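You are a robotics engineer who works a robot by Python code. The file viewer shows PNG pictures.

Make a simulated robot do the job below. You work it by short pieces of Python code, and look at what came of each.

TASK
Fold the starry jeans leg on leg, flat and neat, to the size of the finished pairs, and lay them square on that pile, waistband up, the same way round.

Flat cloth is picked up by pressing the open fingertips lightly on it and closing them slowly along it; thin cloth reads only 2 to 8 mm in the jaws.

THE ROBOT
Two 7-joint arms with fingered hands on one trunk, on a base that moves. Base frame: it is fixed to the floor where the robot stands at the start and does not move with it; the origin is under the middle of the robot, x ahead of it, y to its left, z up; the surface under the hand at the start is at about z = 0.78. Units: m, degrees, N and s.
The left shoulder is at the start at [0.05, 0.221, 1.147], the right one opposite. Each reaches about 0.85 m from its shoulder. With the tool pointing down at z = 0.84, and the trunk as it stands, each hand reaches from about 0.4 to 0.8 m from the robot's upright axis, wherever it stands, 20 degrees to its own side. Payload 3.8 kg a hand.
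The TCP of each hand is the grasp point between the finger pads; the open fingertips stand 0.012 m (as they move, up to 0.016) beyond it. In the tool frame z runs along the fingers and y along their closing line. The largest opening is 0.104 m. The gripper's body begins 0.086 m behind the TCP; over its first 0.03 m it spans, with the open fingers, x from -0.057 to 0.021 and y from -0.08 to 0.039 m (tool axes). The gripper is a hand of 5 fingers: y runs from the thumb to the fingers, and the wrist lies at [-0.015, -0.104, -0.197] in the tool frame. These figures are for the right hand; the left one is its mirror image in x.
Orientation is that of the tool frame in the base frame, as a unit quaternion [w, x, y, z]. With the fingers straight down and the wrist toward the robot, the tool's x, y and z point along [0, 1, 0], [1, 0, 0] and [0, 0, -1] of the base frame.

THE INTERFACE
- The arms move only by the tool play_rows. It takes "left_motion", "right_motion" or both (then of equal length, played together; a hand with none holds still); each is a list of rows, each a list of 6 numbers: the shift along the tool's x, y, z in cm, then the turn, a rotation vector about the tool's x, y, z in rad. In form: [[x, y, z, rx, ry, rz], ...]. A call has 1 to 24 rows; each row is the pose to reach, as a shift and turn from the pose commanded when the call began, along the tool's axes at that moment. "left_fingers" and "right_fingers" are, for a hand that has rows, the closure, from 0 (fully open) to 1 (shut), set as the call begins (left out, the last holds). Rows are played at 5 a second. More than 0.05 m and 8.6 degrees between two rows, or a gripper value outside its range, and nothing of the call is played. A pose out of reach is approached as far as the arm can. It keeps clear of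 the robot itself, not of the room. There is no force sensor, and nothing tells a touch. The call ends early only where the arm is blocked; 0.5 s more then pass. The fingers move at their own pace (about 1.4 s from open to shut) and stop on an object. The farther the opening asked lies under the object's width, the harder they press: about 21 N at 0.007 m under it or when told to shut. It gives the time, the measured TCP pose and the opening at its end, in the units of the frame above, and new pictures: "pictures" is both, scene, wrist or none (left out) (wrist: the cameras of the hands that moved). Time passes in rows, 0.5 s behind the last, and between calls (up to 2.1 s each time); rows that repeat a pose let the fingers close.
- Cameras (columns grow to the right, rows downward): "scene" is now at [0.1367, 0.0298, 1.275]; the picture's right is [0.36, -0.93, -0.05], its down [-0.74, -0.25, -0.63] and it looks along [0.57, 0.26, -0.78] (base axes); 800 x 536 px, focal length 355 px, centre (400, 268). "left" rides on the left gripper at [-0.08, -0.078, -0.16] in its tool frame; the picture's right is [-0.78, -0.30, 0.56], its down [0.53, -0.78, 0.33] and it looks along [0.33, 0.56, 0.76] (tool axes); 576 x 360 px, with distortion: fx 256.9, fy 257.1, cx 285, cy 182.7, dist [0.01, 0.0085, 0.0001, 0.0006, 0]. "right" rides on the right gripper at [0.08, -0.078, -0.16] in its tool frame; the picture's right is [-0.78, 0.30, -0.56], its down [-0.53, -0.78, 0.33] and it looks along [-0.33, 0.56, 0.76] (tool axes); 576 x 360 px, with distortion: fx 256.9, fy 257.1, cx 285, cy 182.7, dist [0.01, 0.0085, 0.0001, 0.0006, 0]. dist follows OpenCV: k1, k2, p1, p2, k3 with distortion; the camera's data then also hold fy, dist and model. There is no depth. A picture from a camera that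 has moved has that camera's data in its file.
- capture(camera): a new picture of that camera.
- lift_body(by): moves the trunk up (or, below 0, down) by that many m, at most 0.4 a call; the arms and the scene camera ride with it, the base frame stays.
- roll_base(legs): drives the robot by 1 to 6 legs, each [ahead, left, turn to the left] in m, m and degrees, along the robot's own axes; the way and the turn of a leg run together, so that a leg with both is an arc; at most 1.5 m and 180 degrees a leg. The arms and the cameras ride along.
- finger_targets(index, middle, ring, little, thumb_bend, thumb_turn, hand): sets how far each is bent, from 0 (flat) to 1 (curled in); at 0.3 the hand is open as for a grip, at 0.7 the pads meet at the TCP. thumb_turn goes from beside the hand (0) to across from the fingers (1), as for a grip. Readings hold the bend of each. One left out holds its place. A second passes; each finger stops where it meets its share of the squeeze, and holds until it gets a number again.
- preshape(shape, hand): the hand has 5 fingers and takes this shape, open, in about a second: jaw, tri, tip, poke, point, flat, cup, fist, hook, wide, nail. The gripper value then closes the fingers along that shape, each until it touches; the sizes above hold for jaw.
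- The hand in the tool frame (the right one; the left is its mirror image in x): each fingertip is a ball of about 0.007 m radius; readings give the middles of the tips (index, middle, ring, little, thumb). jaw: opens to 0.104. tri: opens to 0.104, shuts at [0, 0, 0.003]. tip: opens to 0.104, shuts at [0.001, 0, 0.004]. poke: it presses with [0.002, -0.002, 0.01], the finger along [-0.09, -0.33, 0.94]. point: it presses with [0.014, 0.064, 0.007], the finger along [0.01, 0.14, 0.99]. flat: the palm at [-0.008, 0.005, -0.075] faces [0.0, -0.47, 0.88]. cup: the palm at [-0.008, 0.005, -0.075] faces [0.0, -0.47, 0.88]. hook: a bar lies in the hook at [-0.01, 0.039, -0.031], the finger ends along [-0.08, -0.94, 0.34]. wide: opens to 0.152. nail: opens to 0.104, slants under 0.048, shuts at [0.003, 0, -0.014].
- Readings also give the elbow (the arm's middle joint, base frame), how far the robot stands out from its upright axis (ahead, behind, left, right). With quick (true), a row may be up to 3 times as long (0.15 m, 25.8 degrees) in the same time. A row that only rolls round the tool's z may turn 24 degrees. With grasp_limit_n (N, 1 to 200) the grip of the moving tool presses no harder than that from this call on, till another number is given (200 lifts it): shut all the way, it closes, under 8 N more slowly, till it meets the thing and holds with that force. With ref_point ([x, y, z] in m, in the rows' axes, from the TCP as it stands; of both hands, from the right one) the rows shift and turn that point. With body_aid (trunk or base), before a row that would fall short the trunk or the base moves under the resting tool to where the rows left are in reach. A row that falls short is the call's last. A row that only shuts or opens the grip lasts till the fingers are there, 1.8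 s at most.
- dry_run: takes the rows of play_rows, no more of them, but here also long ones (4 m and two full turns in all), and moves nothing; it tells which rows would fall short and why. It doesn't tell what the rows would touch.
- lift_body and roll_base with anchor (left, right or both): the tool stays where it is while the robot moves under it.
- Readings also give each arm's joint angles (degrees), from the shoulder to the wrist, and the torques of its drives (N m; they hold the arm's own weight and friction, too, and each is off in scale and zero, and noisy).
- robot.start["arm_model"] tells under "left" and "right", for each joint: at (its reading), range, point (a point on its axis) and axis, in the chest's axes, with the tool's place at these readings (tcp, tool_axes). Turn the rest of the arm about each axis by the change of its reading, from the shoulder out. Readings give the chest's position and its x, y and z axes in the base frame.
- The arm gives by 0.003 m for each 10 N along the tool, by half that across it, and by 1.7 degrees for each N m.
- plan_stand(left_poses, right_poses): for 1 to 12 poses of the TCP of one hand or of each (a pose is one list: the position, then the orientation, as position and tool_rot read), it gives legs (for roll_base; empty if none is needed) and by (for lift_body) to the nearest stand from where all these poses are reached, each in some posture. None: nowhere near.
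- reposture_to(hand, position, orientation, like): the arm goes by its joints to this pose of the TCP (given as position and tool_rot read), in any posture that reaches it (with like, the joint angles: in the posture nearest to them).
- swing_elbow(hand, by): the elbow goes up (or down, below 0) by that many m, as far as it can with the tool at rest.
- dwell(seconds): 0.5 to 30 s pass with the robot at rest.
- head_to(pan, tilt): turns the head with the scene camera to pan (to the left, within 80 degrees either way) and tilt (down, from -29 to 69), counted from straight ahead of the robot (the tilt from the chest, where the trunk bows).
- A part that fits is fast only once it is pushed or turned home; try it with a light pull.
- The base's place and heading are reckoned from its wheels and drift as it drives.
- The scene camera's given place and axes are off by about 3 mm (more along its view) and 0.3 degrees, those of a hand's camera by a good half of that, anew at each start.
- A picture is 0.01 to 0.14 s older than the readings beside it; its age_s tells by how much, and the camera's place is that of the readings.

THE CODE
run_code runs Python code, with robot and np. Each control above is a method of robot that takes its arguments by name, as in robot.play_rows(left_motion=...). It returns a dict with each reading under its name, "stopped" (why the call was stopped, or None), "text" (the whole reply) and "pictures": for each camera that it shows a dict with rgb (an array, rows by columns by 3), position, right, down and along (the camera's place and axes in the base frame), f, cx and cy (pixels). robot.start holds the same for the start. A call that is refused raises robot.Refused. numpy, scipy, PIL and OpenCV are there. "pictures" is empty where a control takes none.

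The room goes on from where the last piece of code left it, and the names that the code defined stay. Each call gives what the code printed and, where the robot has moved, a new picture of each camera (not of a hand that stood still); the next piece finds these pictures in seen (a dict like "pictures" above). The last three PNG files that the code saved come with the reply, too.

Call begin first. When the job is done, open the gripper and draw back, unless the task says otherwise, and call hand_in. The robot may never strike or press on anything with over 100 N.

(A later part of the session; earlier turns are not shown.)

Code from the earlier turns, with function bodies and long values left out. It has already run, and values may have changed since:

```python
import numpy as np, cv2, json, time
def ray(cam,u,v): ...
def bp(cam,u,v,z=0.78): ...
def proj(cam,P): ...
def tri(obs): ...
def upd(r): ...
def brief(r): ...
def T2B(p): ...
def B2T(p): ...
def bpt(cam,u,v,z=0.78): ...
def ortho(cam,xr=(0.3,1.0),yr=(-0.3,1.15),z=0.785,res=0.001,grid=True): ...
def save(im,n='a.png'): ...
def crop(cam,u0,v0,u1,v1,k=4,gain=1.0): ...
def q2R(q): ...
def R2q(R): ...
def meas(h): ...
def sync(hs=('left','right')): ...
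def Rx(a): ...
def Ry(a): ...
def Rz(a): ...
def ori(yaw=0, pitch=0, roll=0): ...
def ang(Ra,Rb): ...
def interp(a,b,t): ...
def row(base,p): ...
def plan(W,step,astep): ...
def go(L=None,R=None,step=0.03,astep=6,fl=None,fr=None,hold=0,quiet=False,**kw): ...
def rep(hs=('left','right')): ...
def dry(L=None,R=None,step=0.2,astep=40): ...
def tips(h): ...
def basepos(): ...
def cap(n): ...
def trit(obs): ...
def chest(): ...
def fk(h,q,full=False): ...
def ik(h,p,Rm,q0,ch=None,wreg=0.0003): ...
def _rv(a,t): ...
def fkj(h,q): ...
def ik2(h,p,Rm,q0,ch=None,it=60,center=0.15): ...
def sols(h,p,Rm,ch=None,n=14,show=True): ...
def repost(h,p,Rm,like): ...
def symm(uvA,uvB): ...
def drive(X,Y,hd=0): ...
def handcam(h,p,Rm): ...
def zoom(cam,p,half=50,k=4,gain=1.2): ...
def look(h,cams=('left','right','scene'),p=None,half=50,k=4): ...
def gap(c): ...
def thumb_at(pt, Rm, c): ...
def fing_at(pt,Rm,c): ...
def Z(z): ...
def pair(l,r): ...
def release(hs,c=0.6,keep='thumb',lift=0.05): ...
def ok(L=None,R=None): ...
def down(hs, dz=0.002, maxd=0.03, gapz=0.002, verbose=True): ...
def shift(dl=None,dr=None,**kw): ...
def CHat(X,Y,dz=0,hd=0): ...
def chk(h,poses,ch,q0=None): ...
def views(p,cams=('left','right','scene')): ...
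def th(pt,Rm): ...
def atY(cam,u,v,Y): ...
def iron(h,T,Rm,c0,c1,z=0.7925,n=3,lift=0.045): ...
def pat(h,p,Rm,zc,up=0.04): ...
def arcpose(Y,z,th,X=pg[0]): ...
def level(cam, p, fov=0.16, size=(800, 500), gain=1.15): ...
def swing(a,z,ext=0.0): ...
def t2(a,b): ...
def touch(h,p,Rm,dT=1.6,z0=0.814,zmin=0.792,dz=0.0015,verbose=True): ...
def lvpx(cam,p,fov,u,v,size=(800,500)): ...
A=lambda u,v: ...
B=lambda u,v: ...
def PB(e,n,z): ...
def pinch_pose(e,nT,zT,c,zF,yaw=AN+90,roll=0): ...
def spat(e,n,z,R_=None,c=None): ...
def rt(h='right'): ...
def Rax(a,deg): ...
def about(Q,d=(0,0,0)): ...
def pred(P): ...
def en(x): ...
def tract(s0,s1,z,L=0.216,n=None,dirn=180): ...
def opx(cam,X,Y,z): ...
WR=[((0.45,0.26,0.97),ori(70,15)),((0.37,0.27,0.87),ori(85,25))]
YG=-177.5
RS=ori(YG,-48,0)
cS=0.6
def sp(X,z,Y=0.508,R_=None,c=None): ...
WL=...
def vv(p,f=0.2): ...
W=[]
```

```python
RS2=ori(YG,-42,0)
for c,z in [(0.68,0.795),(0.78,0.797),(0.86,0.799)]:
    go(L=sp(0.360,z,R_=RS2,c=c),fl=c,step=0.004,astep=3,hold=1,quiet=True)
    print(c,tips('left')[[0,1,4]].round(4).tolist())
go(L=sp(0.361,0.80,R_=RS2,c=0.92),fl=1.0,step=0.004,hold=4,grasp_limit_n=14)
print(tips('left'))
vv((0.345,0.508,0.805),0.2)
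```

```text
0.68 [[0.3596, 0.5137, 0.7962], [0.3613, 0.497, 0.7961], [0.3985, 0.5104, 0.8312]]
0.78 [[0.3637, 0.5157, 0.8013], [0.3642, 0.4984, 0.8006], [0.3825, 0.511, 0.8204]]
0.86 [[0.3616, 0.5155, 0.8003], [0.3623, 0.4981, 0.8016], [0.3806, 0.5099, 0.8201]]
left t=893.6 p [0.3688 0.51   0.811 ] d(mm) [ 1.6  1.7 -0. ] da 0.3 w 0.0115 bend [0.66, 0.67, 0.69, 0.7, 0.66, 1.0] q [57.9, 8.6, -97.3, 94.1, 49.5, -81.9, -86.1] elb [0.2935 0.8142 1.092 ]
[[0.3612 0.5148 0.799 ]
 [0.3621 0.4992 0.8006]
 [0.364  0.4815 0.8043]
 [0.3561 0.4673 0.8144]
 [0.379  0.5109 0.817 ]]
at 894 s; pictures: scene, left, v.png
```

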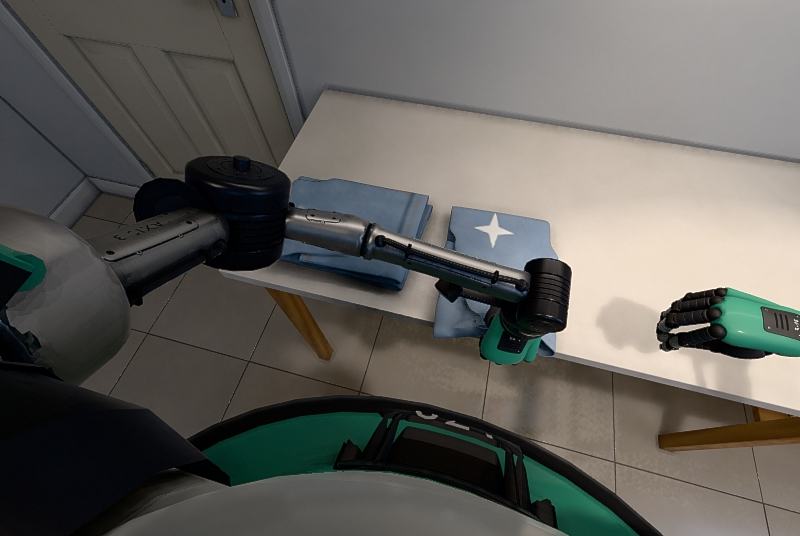

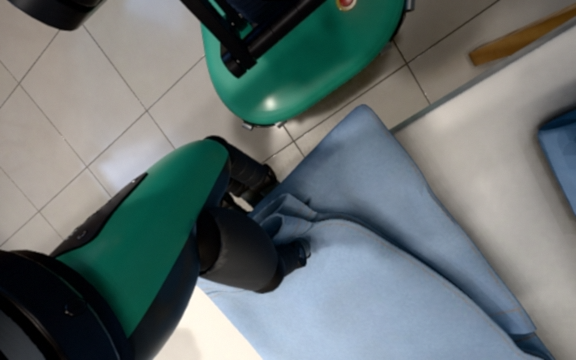

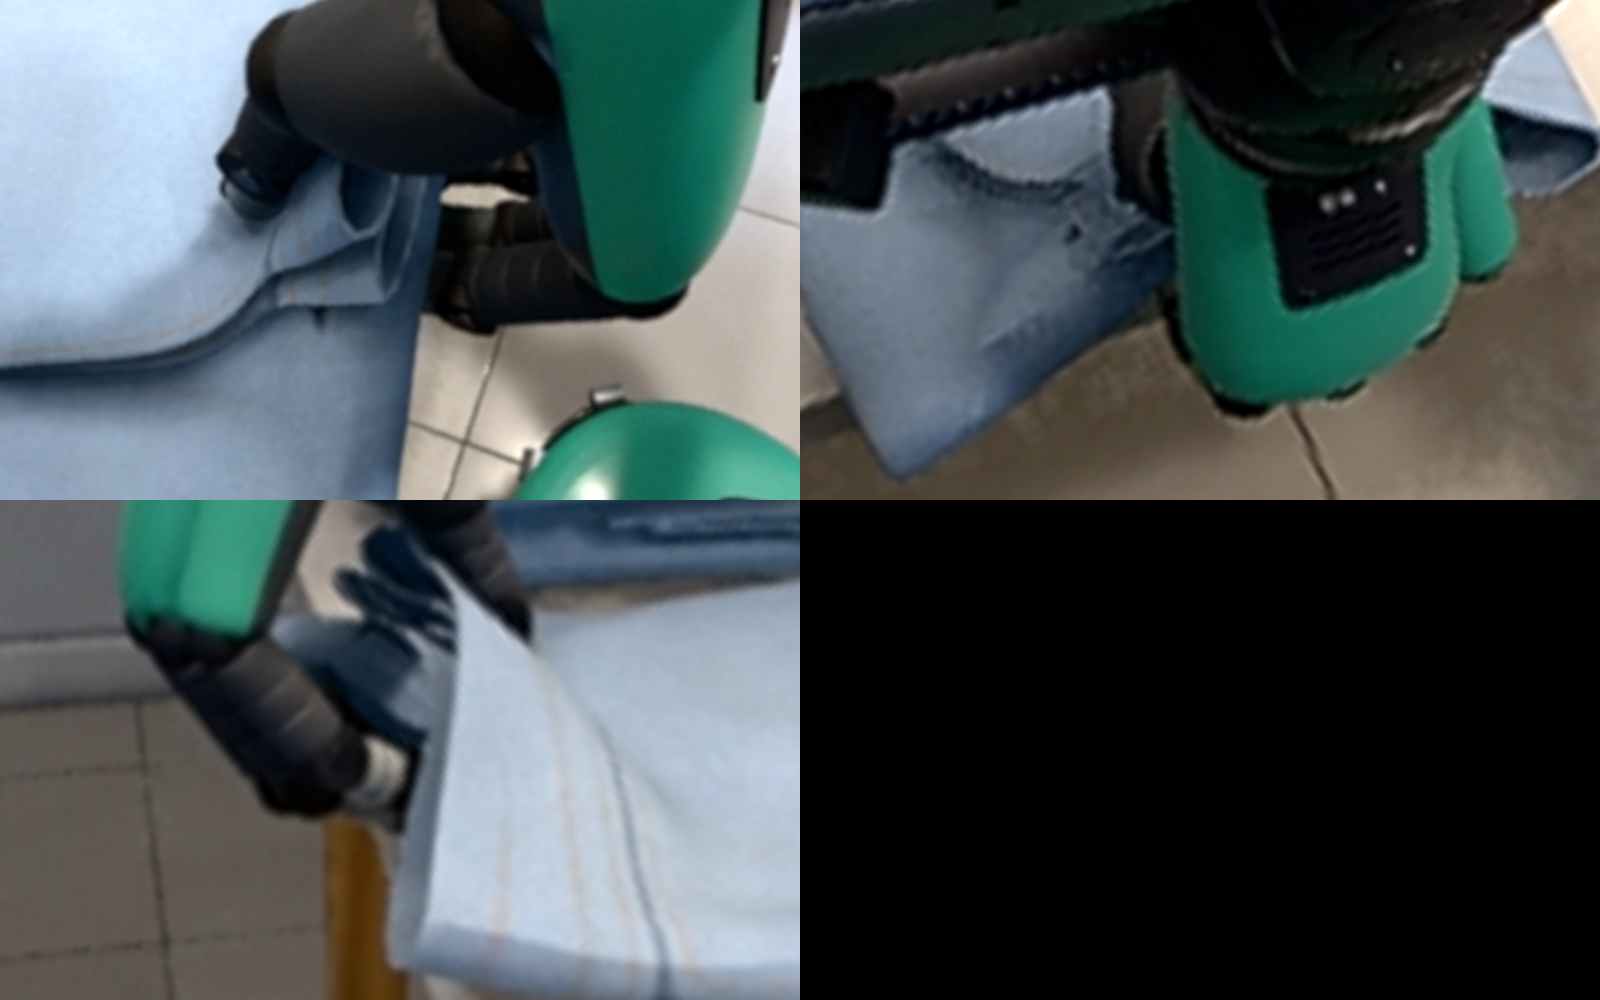

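```python
Y0_=0.509
W=[((0.374,Y0_,0.84),ori(YG,-38)),((0.392,Y0_+0.001,0.90),ori(YG,-32)),((0.42,Y0_+0.002,0.96),ori(YG,-26))]
if ok(L=W): go(L=W,step=0.012,astep=3)
vv((0.45,0.51,0.87),0.42)
```

```text
left t=897.0 p [0.4197 0.5103 0.9597] d(mm) [-0.3 -0.7 -0.3] da 0.3 w 0.0086 bend [0.65, 0.67, 0.7, 0.7, 0.66, 1.0] q [70.0, 7.6, -78.7, 87.9, 78.2, -98.8, -99.1] elb [0.327  0.8071 1.1545]
at 897 s; pictures: scene, left, v.png
```

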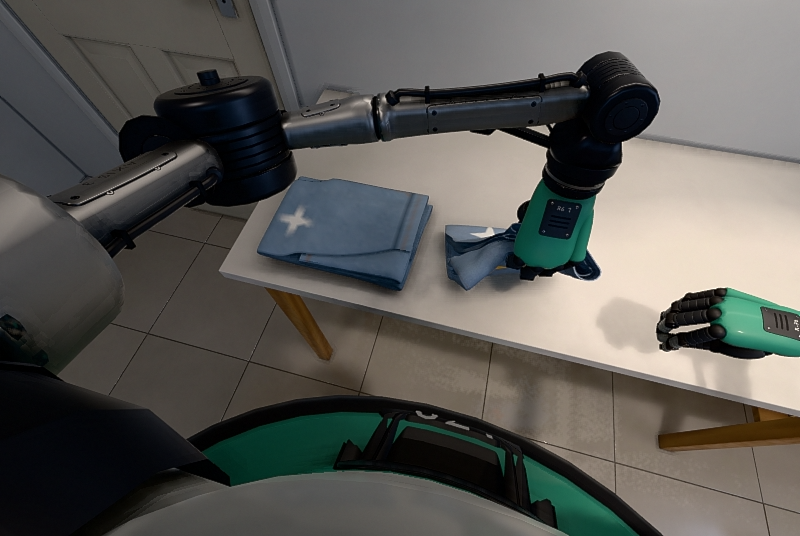

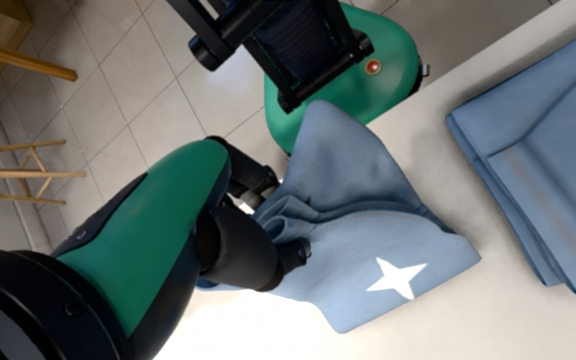

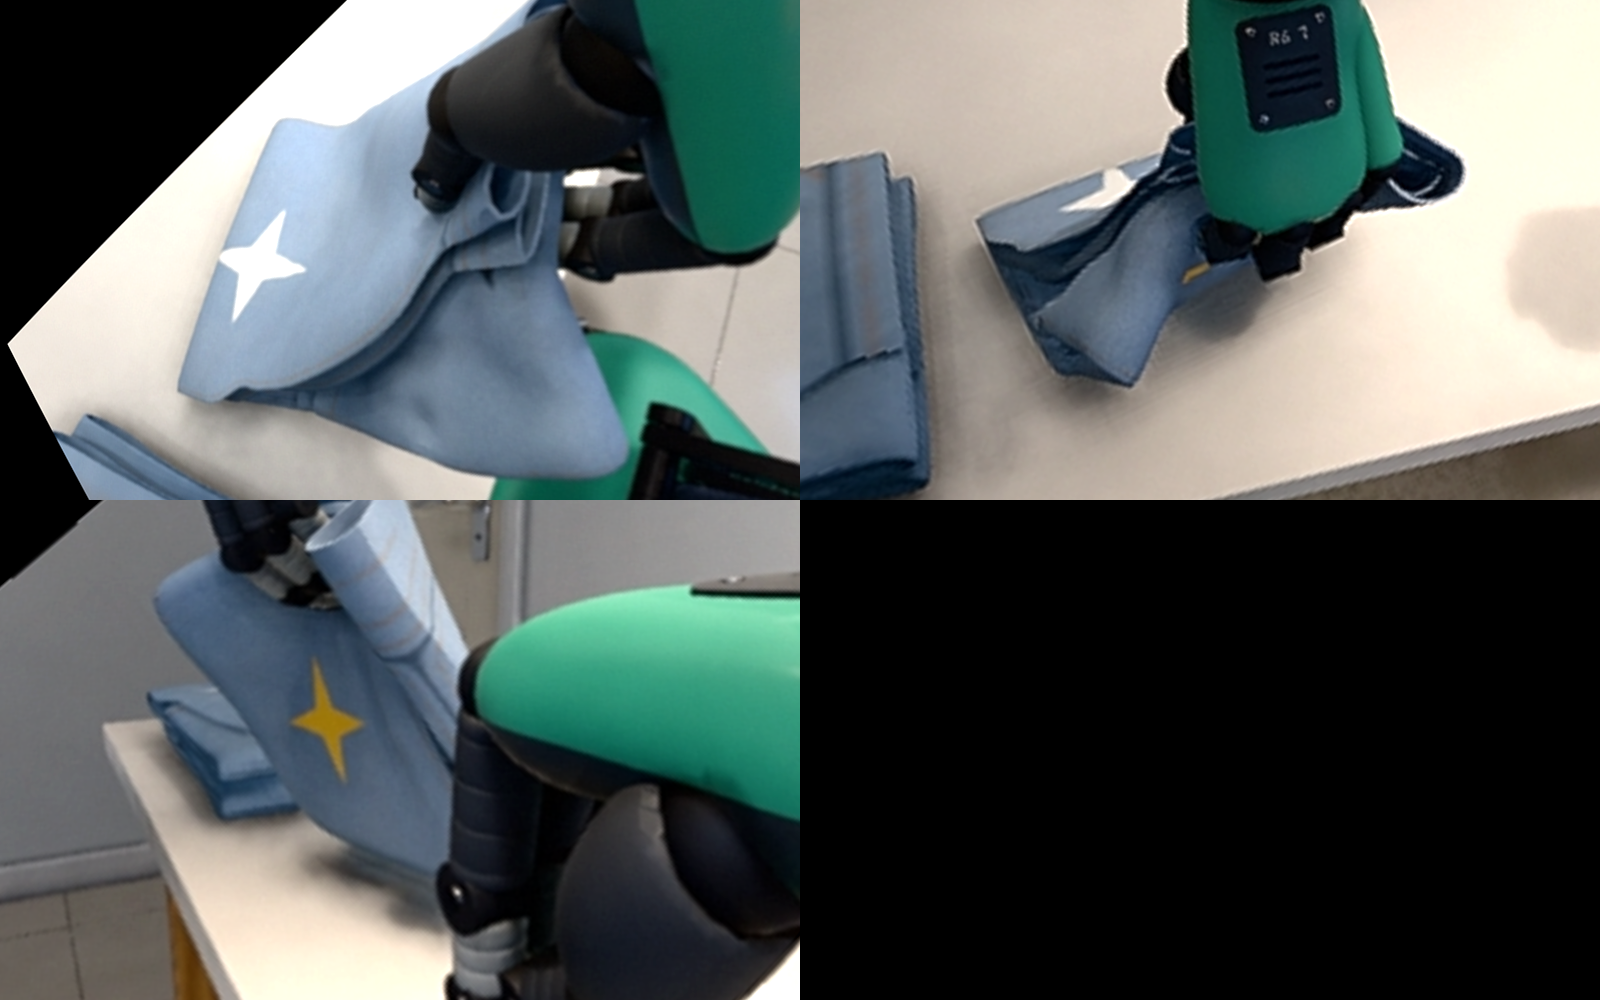

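```python
W=[((0.45,Y0_+0.003,1.01),ori(YG,-22)),((0.465,Y0_+0.004,1.06),ori(YG,-18)),((0.47,Y0_+0.004,1.09),ori(YG,-16))]
if ok(L=W): go(L=W,step=0.012,astep=3)
WR=[((0.33,0.22,0.90),ori(70,35))]
if ok(R=WR): go(R=WR,quiet=True)
vv((0.47,0.51,0.95),0.55)
```

```text
left t=901.5 p [0.4702 0.5137 1.09  ] d(mm) [0.2 0.7 0. ] da 0.3 w 0.0064 bend [0.65, 0.66, 0.7, 0.71, 0.67, 1.0] q [93.8, 2.1, -84.1, 65.5, 108.7, -104.2, -110.2] elb [0.3446 0.7825 1.2744]
at 903 s; pictures: scene, right, left, v.png
```

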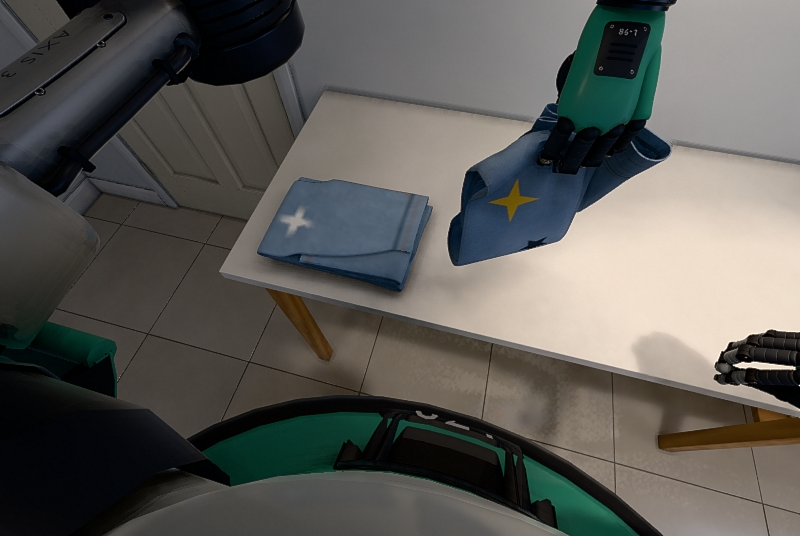

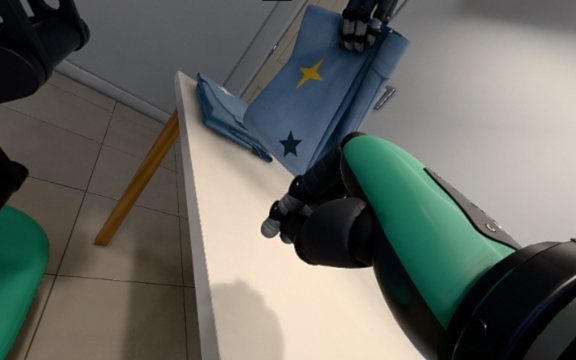

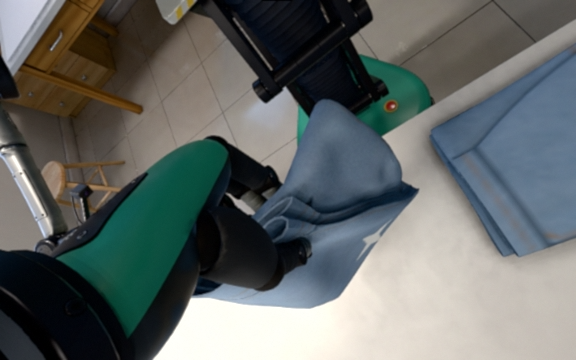

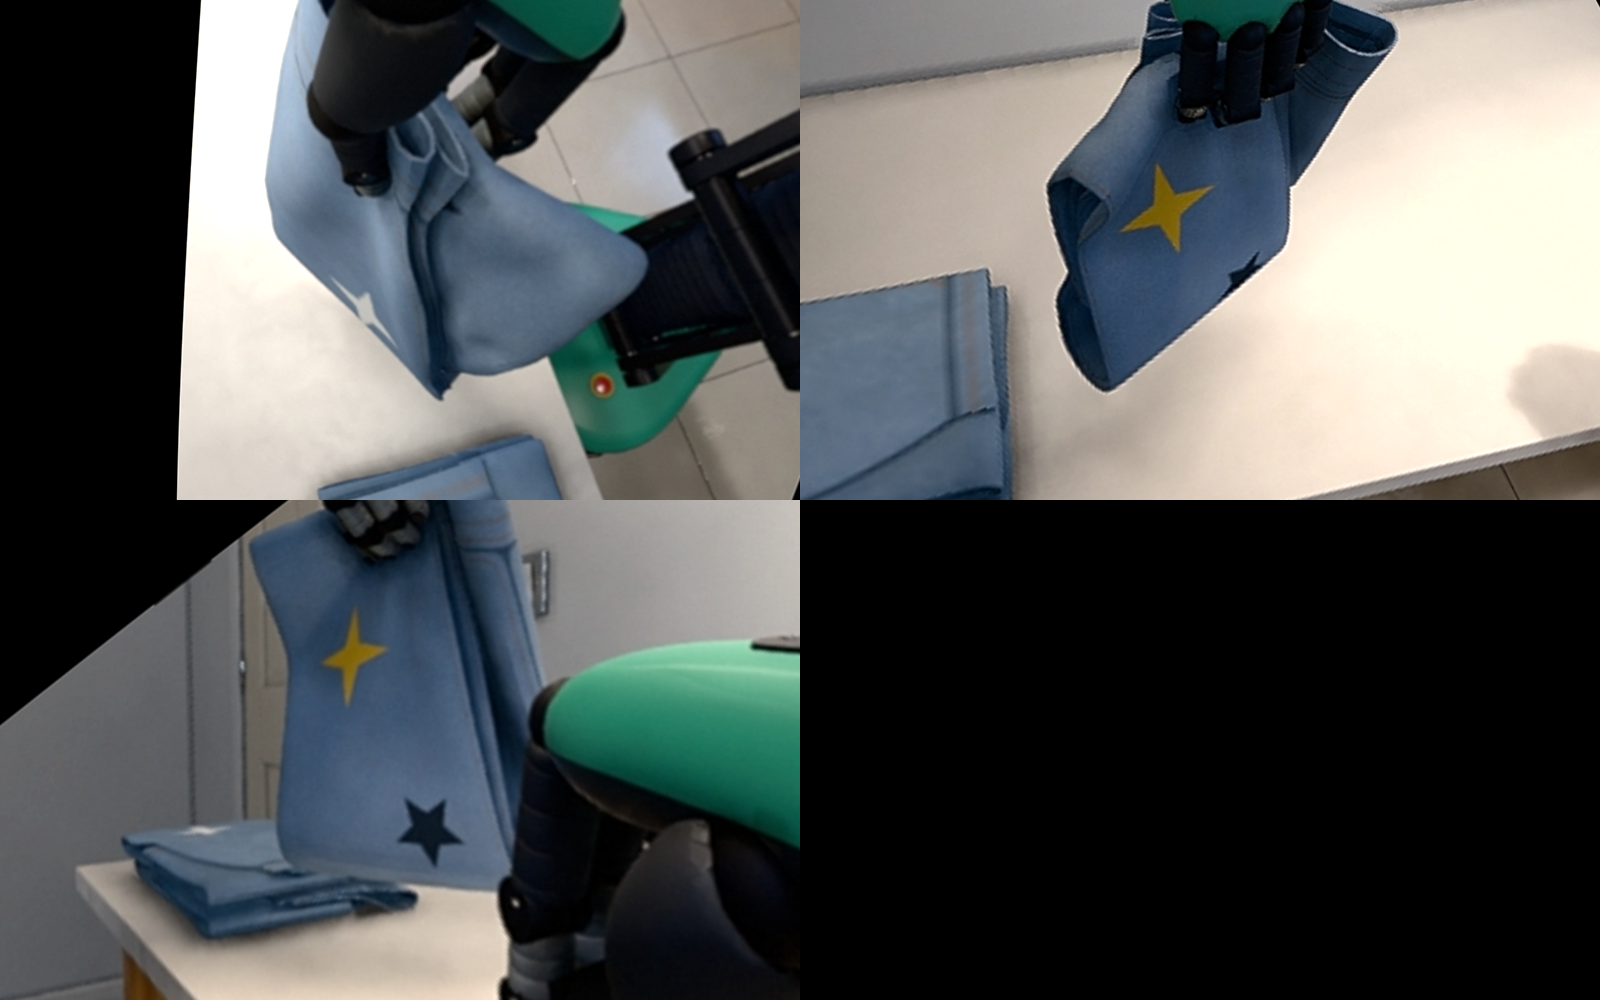

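```python
s=cap('scene'); rr=cap('right'); ll=cap('left'); pv=(0.47,0.51,0.95)
A=trit([lvpx(s,pv,0.55,305,390),lvpx(rr,pv,0.55,285,360),lvpx(ll,pv,0.55,440,398)]); print(A)
print(bpt(*lvpx(s,pv,0.55,488,245),A[0][2]+0.005))
W=[((0.47,0.52,1.125),ori(YG,-16)),((0.478,0.60,1.135),ori(-150,-16)),((0.485,0.72,1.135),ori(-122,-16)),((0.485,0.86,1.135),ori(-102,-16))]
print(ok(L=W)); chk('left',W,chest())
```

```text
(array([0.4458, 0.6069, 0.8525]), array([10.8,  8.7, 18.1]))
[0.5342 0.4183 0.8575]
True
   left [0.47  0.52  1.125] [  95.    3.  -80.   66.  109. -108. -109.] err 0.000 margin 7 [0.35 0.78 1.28]
   left [0.478 0.6   1.135] [  93.   20.  -77.   79.  110. -103.  -86.] err 0.000 margin 12 [0.34 0.87 1.28]
   left [0.485 0.72  1.135] [ 90.  41. -73.  90. 109. -99. -69.] err 0.000 margin 16 [0.29 0.97 1.26]
   left [0.485 0.86  1.135] [  86.   60.  -68.   92.  107. -100.  -66.] err 0.000 margin 15 [0.22 1.04 1.26]
at 905 s; pictures: scene
```

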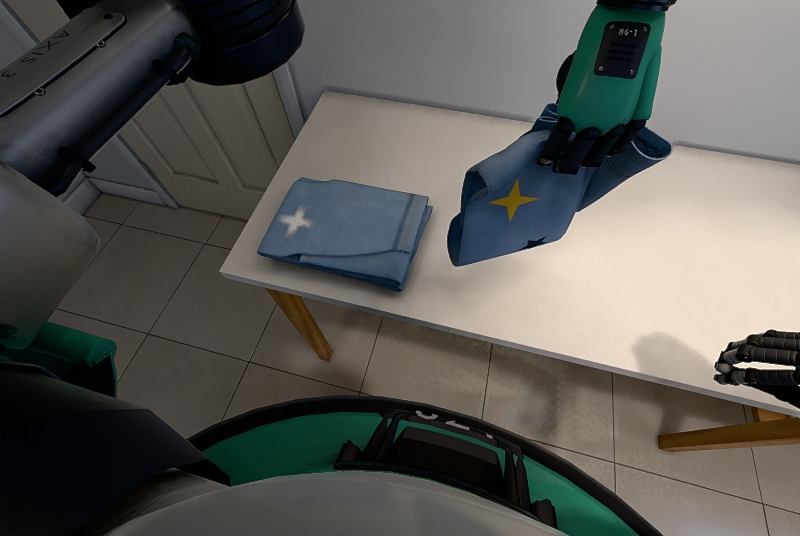

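```python
W=[((0.47,0.52,1.125),ori(YG,-16)),((0.478,0.60,1.135),ori(-155,-16)),((0.483,0.74,1.135),ori(-130,-16)),((0.483,0.90,1.125),ori(-112,-16))]
if ok(L=W): go(L=W,step=0.016,astep=3,hold=3)
WR=[((0.36,0.40,0.94),ori(55,25)),((0.40,0.50,0.95),ori(45,25))]
if ok(R=WR): go(R=WR,quiet=True)
r=upd(robot.head_to(pan=30,tilt=50))
vv((0.49,0.90,0.93),0.5)
```

```text
left t=912.6 p [0.4832 0.8994 1.1268] d(mm) [ 0.2 -0.6  1.8] da 0.4 w 0.0059 bend [0.66, 0.67, 0.7, 0.71, 0.67, 1.0] q [98.1, 63.5, -84.7, 88.1, 113.5, -99.0, -83.3] elb [0.2112 1.0462 1.2887]
at 917 s; pictures: scene, right, left, v.png
```

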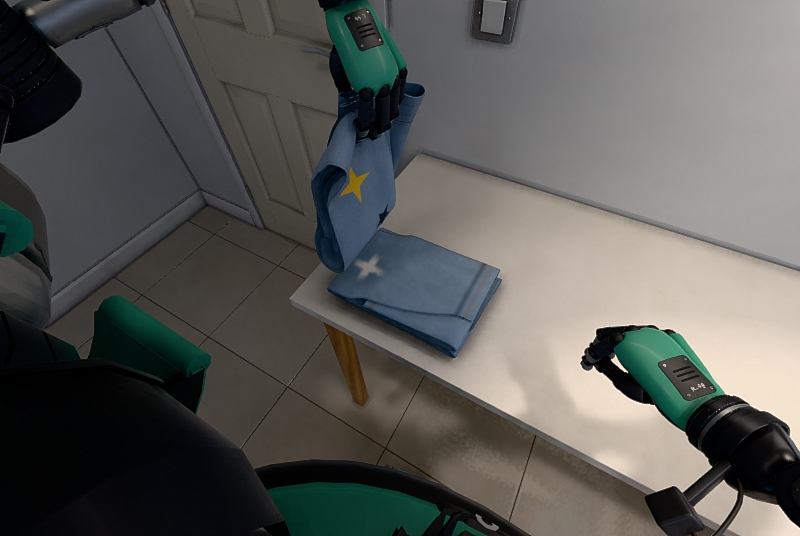

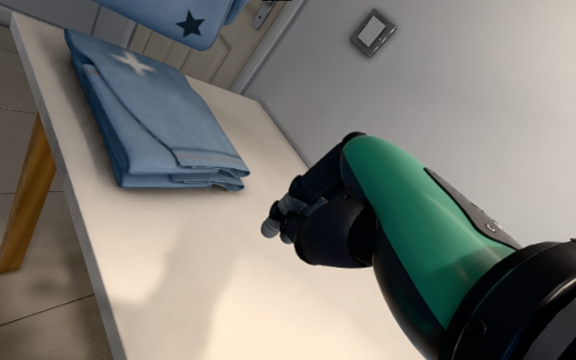

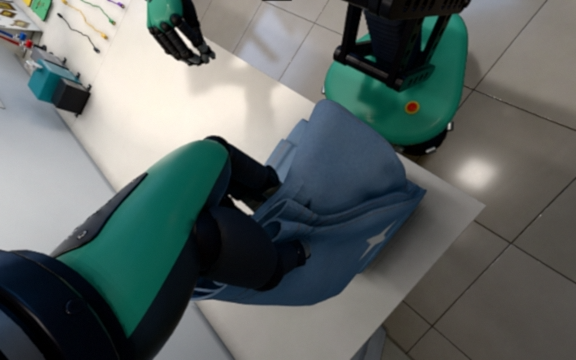

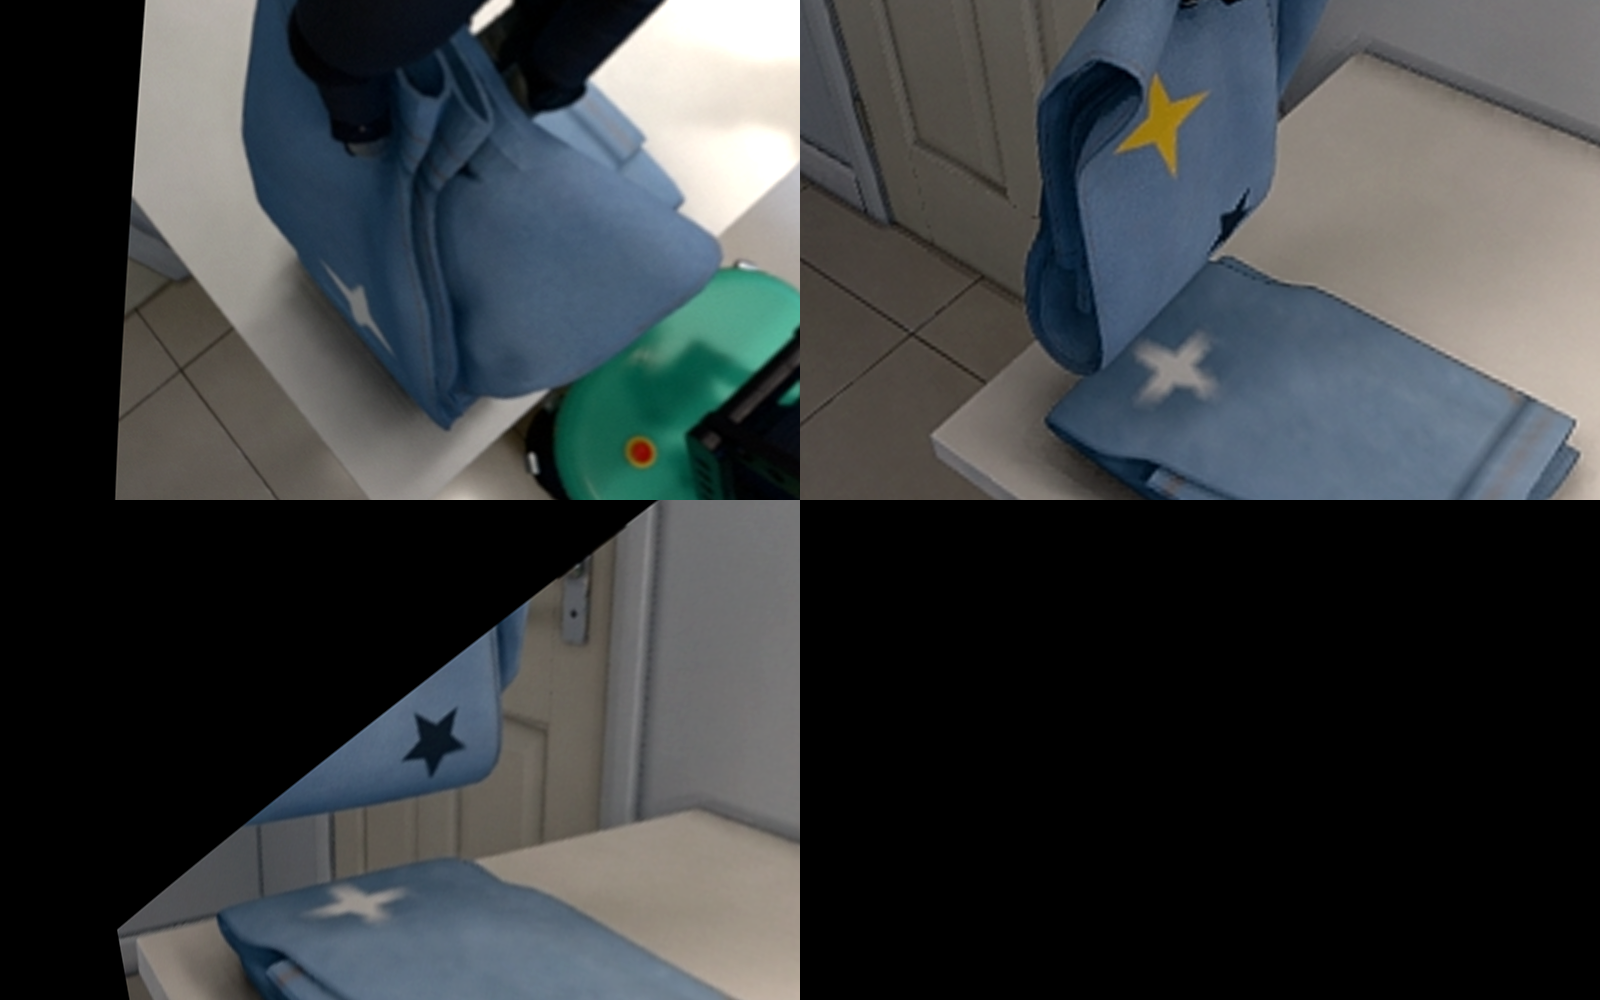

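```python
WR=[((0.42,0.50,0.96),ori(68,40))]
if ok(R=WR): go(R=WR,quiet=True)
s=cap('scene'); rr=cap('right'); ll=cap('left'); pv=(0.48,0.91,0.89)
print([B2T(np.array(c['position'])).round(3) for c in (s,rr,ll)])
save(np.vstack([np.hstack([level(ll,pv,0.34,gain=1.4),level(s,pv,0.34,gain=1.4)]),np.hstack([level(rr,pv,0.34,gain=1.4),np.zeros((500,800,3),np.uint8)])]),'v.png')
```

```text
[array([0.114, 0.618, 1.401]), array([0.285, 0.38 , 1.034]), array([0.422, 0.959, 1.302])]
at 920 s; pictures: scene, right, v.png
```

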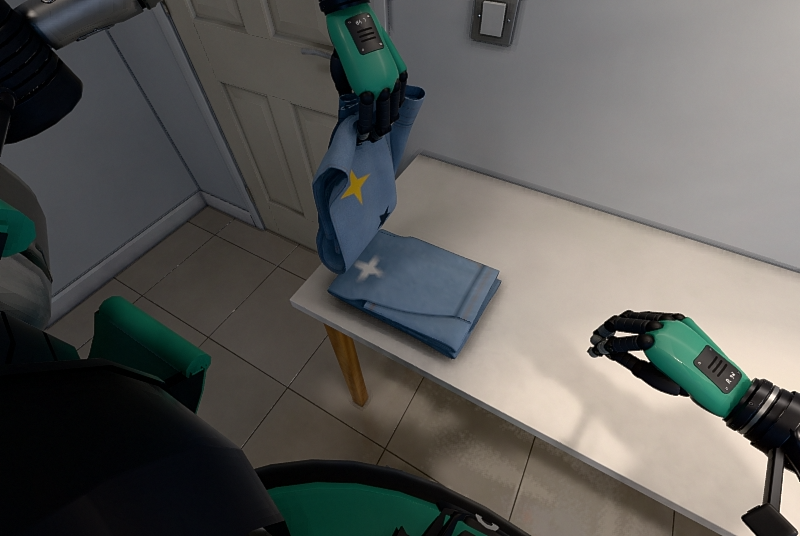

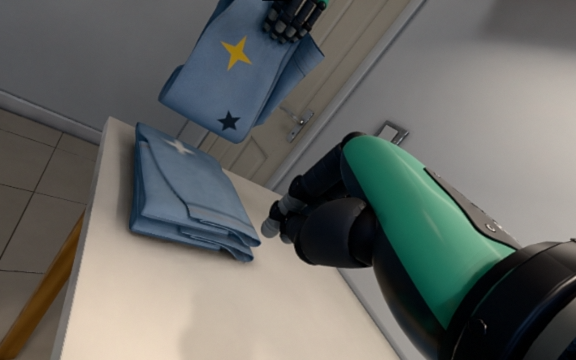

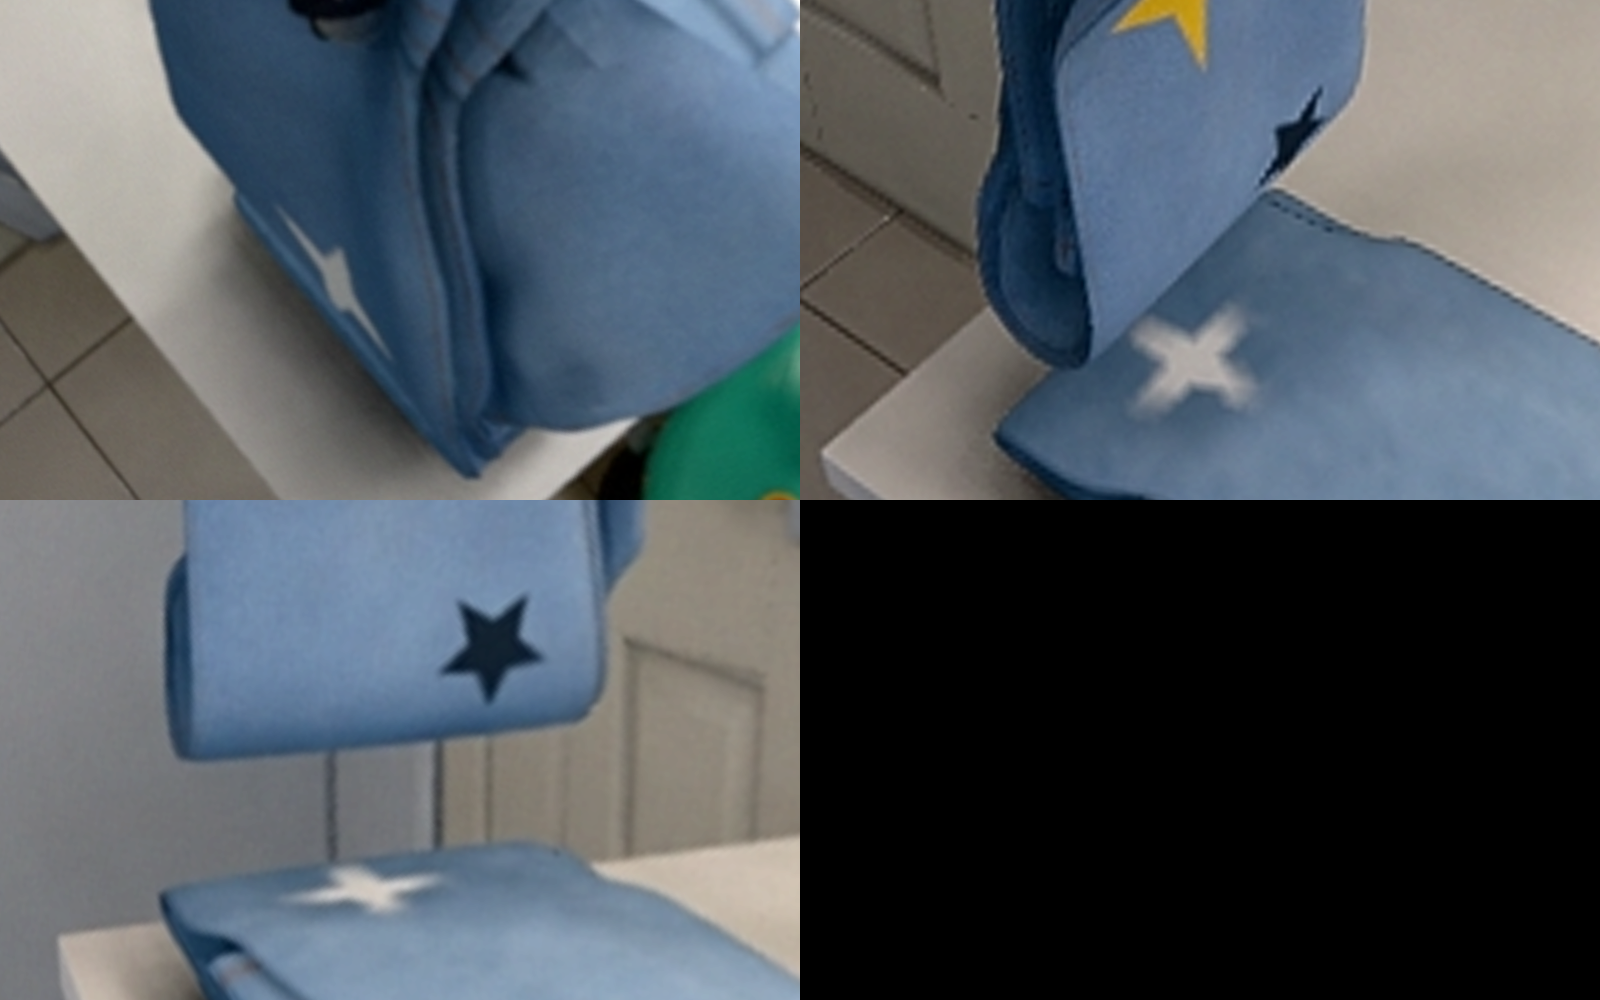

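```python
S_=lambda u,v: lvpx(s,pv,0.34,u-800,v); R_=lambda u,v: lvpx(rr,pv,0.34,u,v-500); L_=lambda u,v: lvpx(ll,pv,0.34,u,v)
print('near bottom corner',trit([S_(1078,368),R_(188,759)]))
print('star tip UR',trit([S_(1321,88),R_(527,595)]))
print('star tip UL',trit([S_(1274,130),R_(458,600)]))
print('yellow low tip',bpt(*S_(1204,70),0.985))
print('far corner (approx)',trit([S_(1352,98),R_(600,690)]))
print('pile near corner',trit([S_(995,436),R_(161,894)]))
print('pile star',trit([S_(1192,362),R_(366,889)]))
print('pile far corner',trit([S_(1272,192),R_(535,843)]))
print('left: bulge corner',[bpt(*L_(472,478),z).round(3) for z in (0.88,0.90,0.92)],[bpt(*L_(240,192),z).round(3) for z in (0.88,0.90,0.92)])
```

```text
near bottom corner (array([0.3911, 0.903 , 0.8979]), array([2.1, 2.3]))
star tip UR (array([0.5294, 0.8885, 0.9576]), array([1. , 0.9]))
star tip UL (array([0.4987, 0.889 , 0.9568]), array([0.9, 0.8]))
yellow low tip [0.4864 0.9131 0.985 ]
far corner (approx) (array([0.573 , 0.9011, 0.9129]), array([1.6, 1.4]))
pile near corner (array([0.3838, 0.948 , 0.8251]), array([0.8, 0.9]))
pile star (array([0.4637, 0.9031, 0.8329]), array([0.9, 1. ]))
pile far corner (array([0.5641, 0.9378, 0.834 ]), array([2.8, 2.7]))
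left: bulge corner [array([0.388, 0.948, 0.88 ]), array([0.389, 0.948, 0.9  ]), array([0.391, 0.949, 0.92 ])] [array([0.546, 0.946, 0.88 ]), array([0.541, 0.947, 0.9  ]), array([0.535, 0.947, 0.92 ])]
at 920 s; pictures: none, as the robot has not moved
```

```python
XP=0.477
W=[((XP,0.938,1.10),ori(-112,-16)),((XP,0.940,1.072),ori(-112,-16))]
W2=[((XP,0.930,1.058),ori(-111,-17)),((XP,0.905,1.046),ori(-108,-19)),((XP,0.865,1.026),ori(-104,-23))]
if ok(L=W+W2):
    go(L=W,step=0.008,hold=3)
    go(L=W2,step=0.008,astep=3)
pv=(0.48,0.88,0.89); s=cap('scene'); rr=cap('right'); ll=cap('left')
save(np.vstack([np.hstack([level(ll,pv,0.4,gain=1.4),level(s,pv,0.4,gain=1.4)]),np.hstack([level(rr,pv,0.4,gain=1.4),np.zeros((500,800,3),np.uint8)])]),'v.png')
```

```text
left t=924.3 p [0.4783 0.9396 1.0731] d(mm) [ 1.3 -0.4  1.1] da 0.3 w 0.0059 bend [0.66, 0.67, 0.7, 0.71, 0.67, 1.0] q [89.5, 67.9, -83.8, 87.4, 109.9, -94.6, -90.6] elb [0.1906 1.0573 1.2715]
left t=927.3 p [0.478  0.8636 1.0258] d(mm) [ 1.  -1.4 -0.2] da 0.2 w 0.0059 bend [0.66, 0.67, 0.7, 0.71, 0.67, 1.0] q [85.5, 62.9, -85.7, 98.2, 99.8, -83.9, -69.5] elb [0.2139 1.0467 1.2577]
at 927 s; pictures: scene, left, v.png
```

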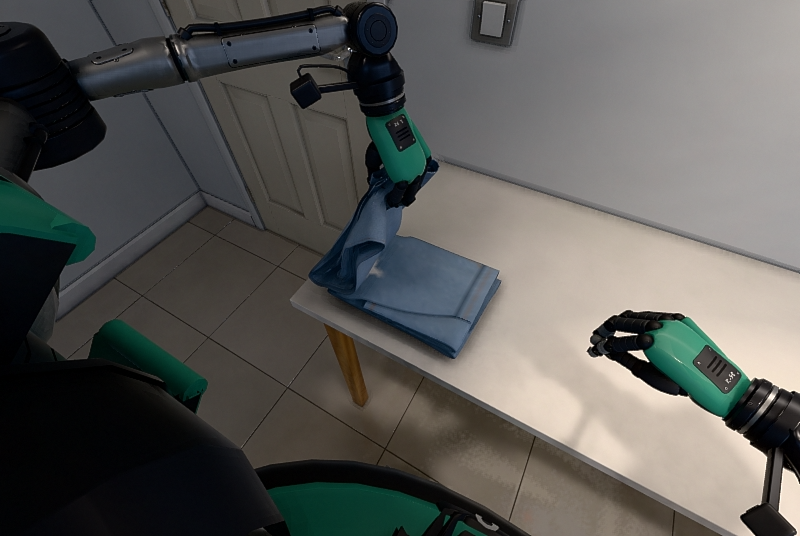

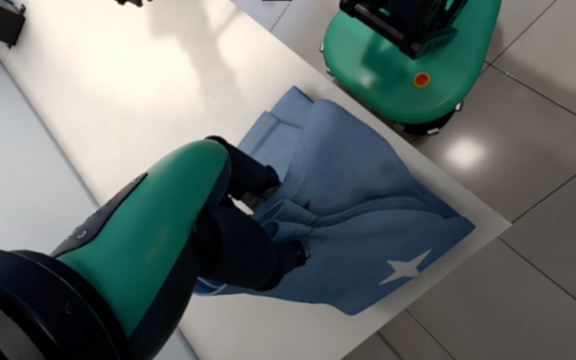

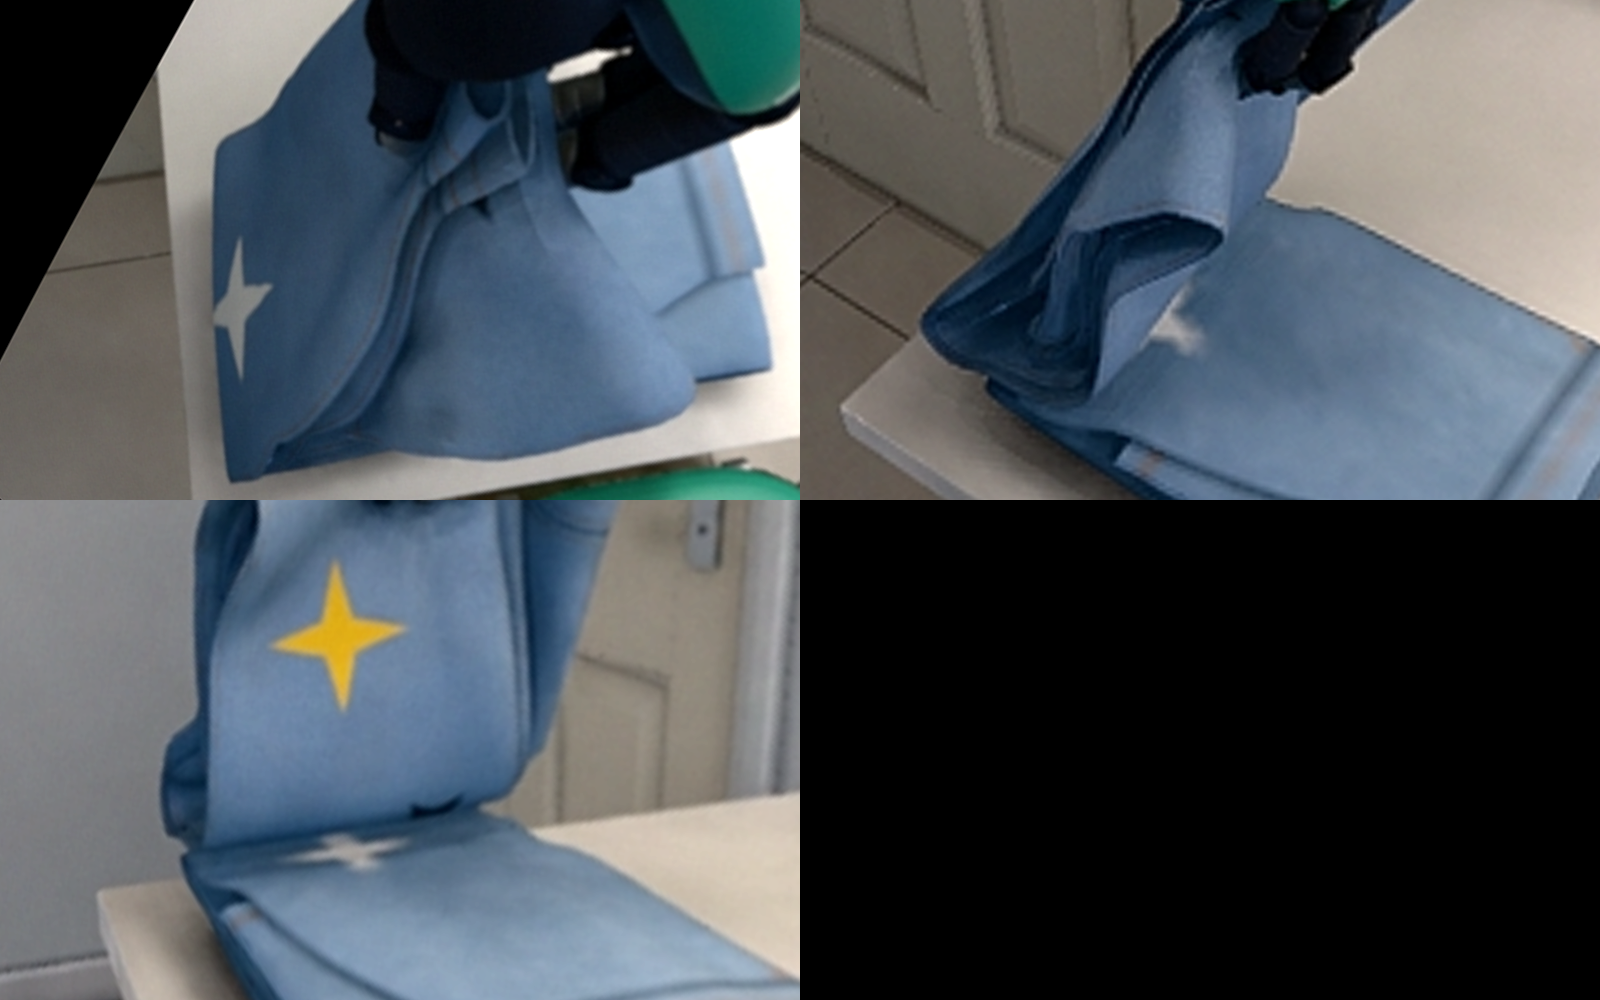

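```python
print([bpt(*lvpx(ll,pv,0.4,*uv),0.86).round(3) for uv in [(215,150),(213,300),(232,482)]])
W2=[((XP,0.82,1.003),ori(-100,-27)),((XP,0.775,0.965),ori(-96,-32))]
if ok(L=W2): go(L=W2,step=0.008,astep=3)
pv=(0.48,0.85,0.88); s=cap('scene'); rr=cap('right'); ll=cap('left')
save(np.vstack([np.hstack([level(ll,pv,0.4,gain=1.4),level(s,pv,0.4,gain=1.4)]),np.hstack([level(rr,pv,0.4,gain=1.4),np.zeros((500,800,3),np.uint8)])]),'v.png')
```

```text
[array([0.562, 0.974, 0.86 ]), array([0.476, 0.982, 0.86 ]), array([0.382, 0.981, 0.86 ])]
left t=931.8 p [0.4792 0.7762 0.9654] d(mm) [2.2 1.2 0.4] da 0.3 w 0.0059 bend [0.66, 0.67, 0.7, 0.71, 0.67, 1.0] q [84.2, 47.9, -93.4, 99.4, 86.5, -78.2, -44.2] elb [0.2704 1.0006 1.2412]
at 932 s; pictures: scene, left, v.png
```

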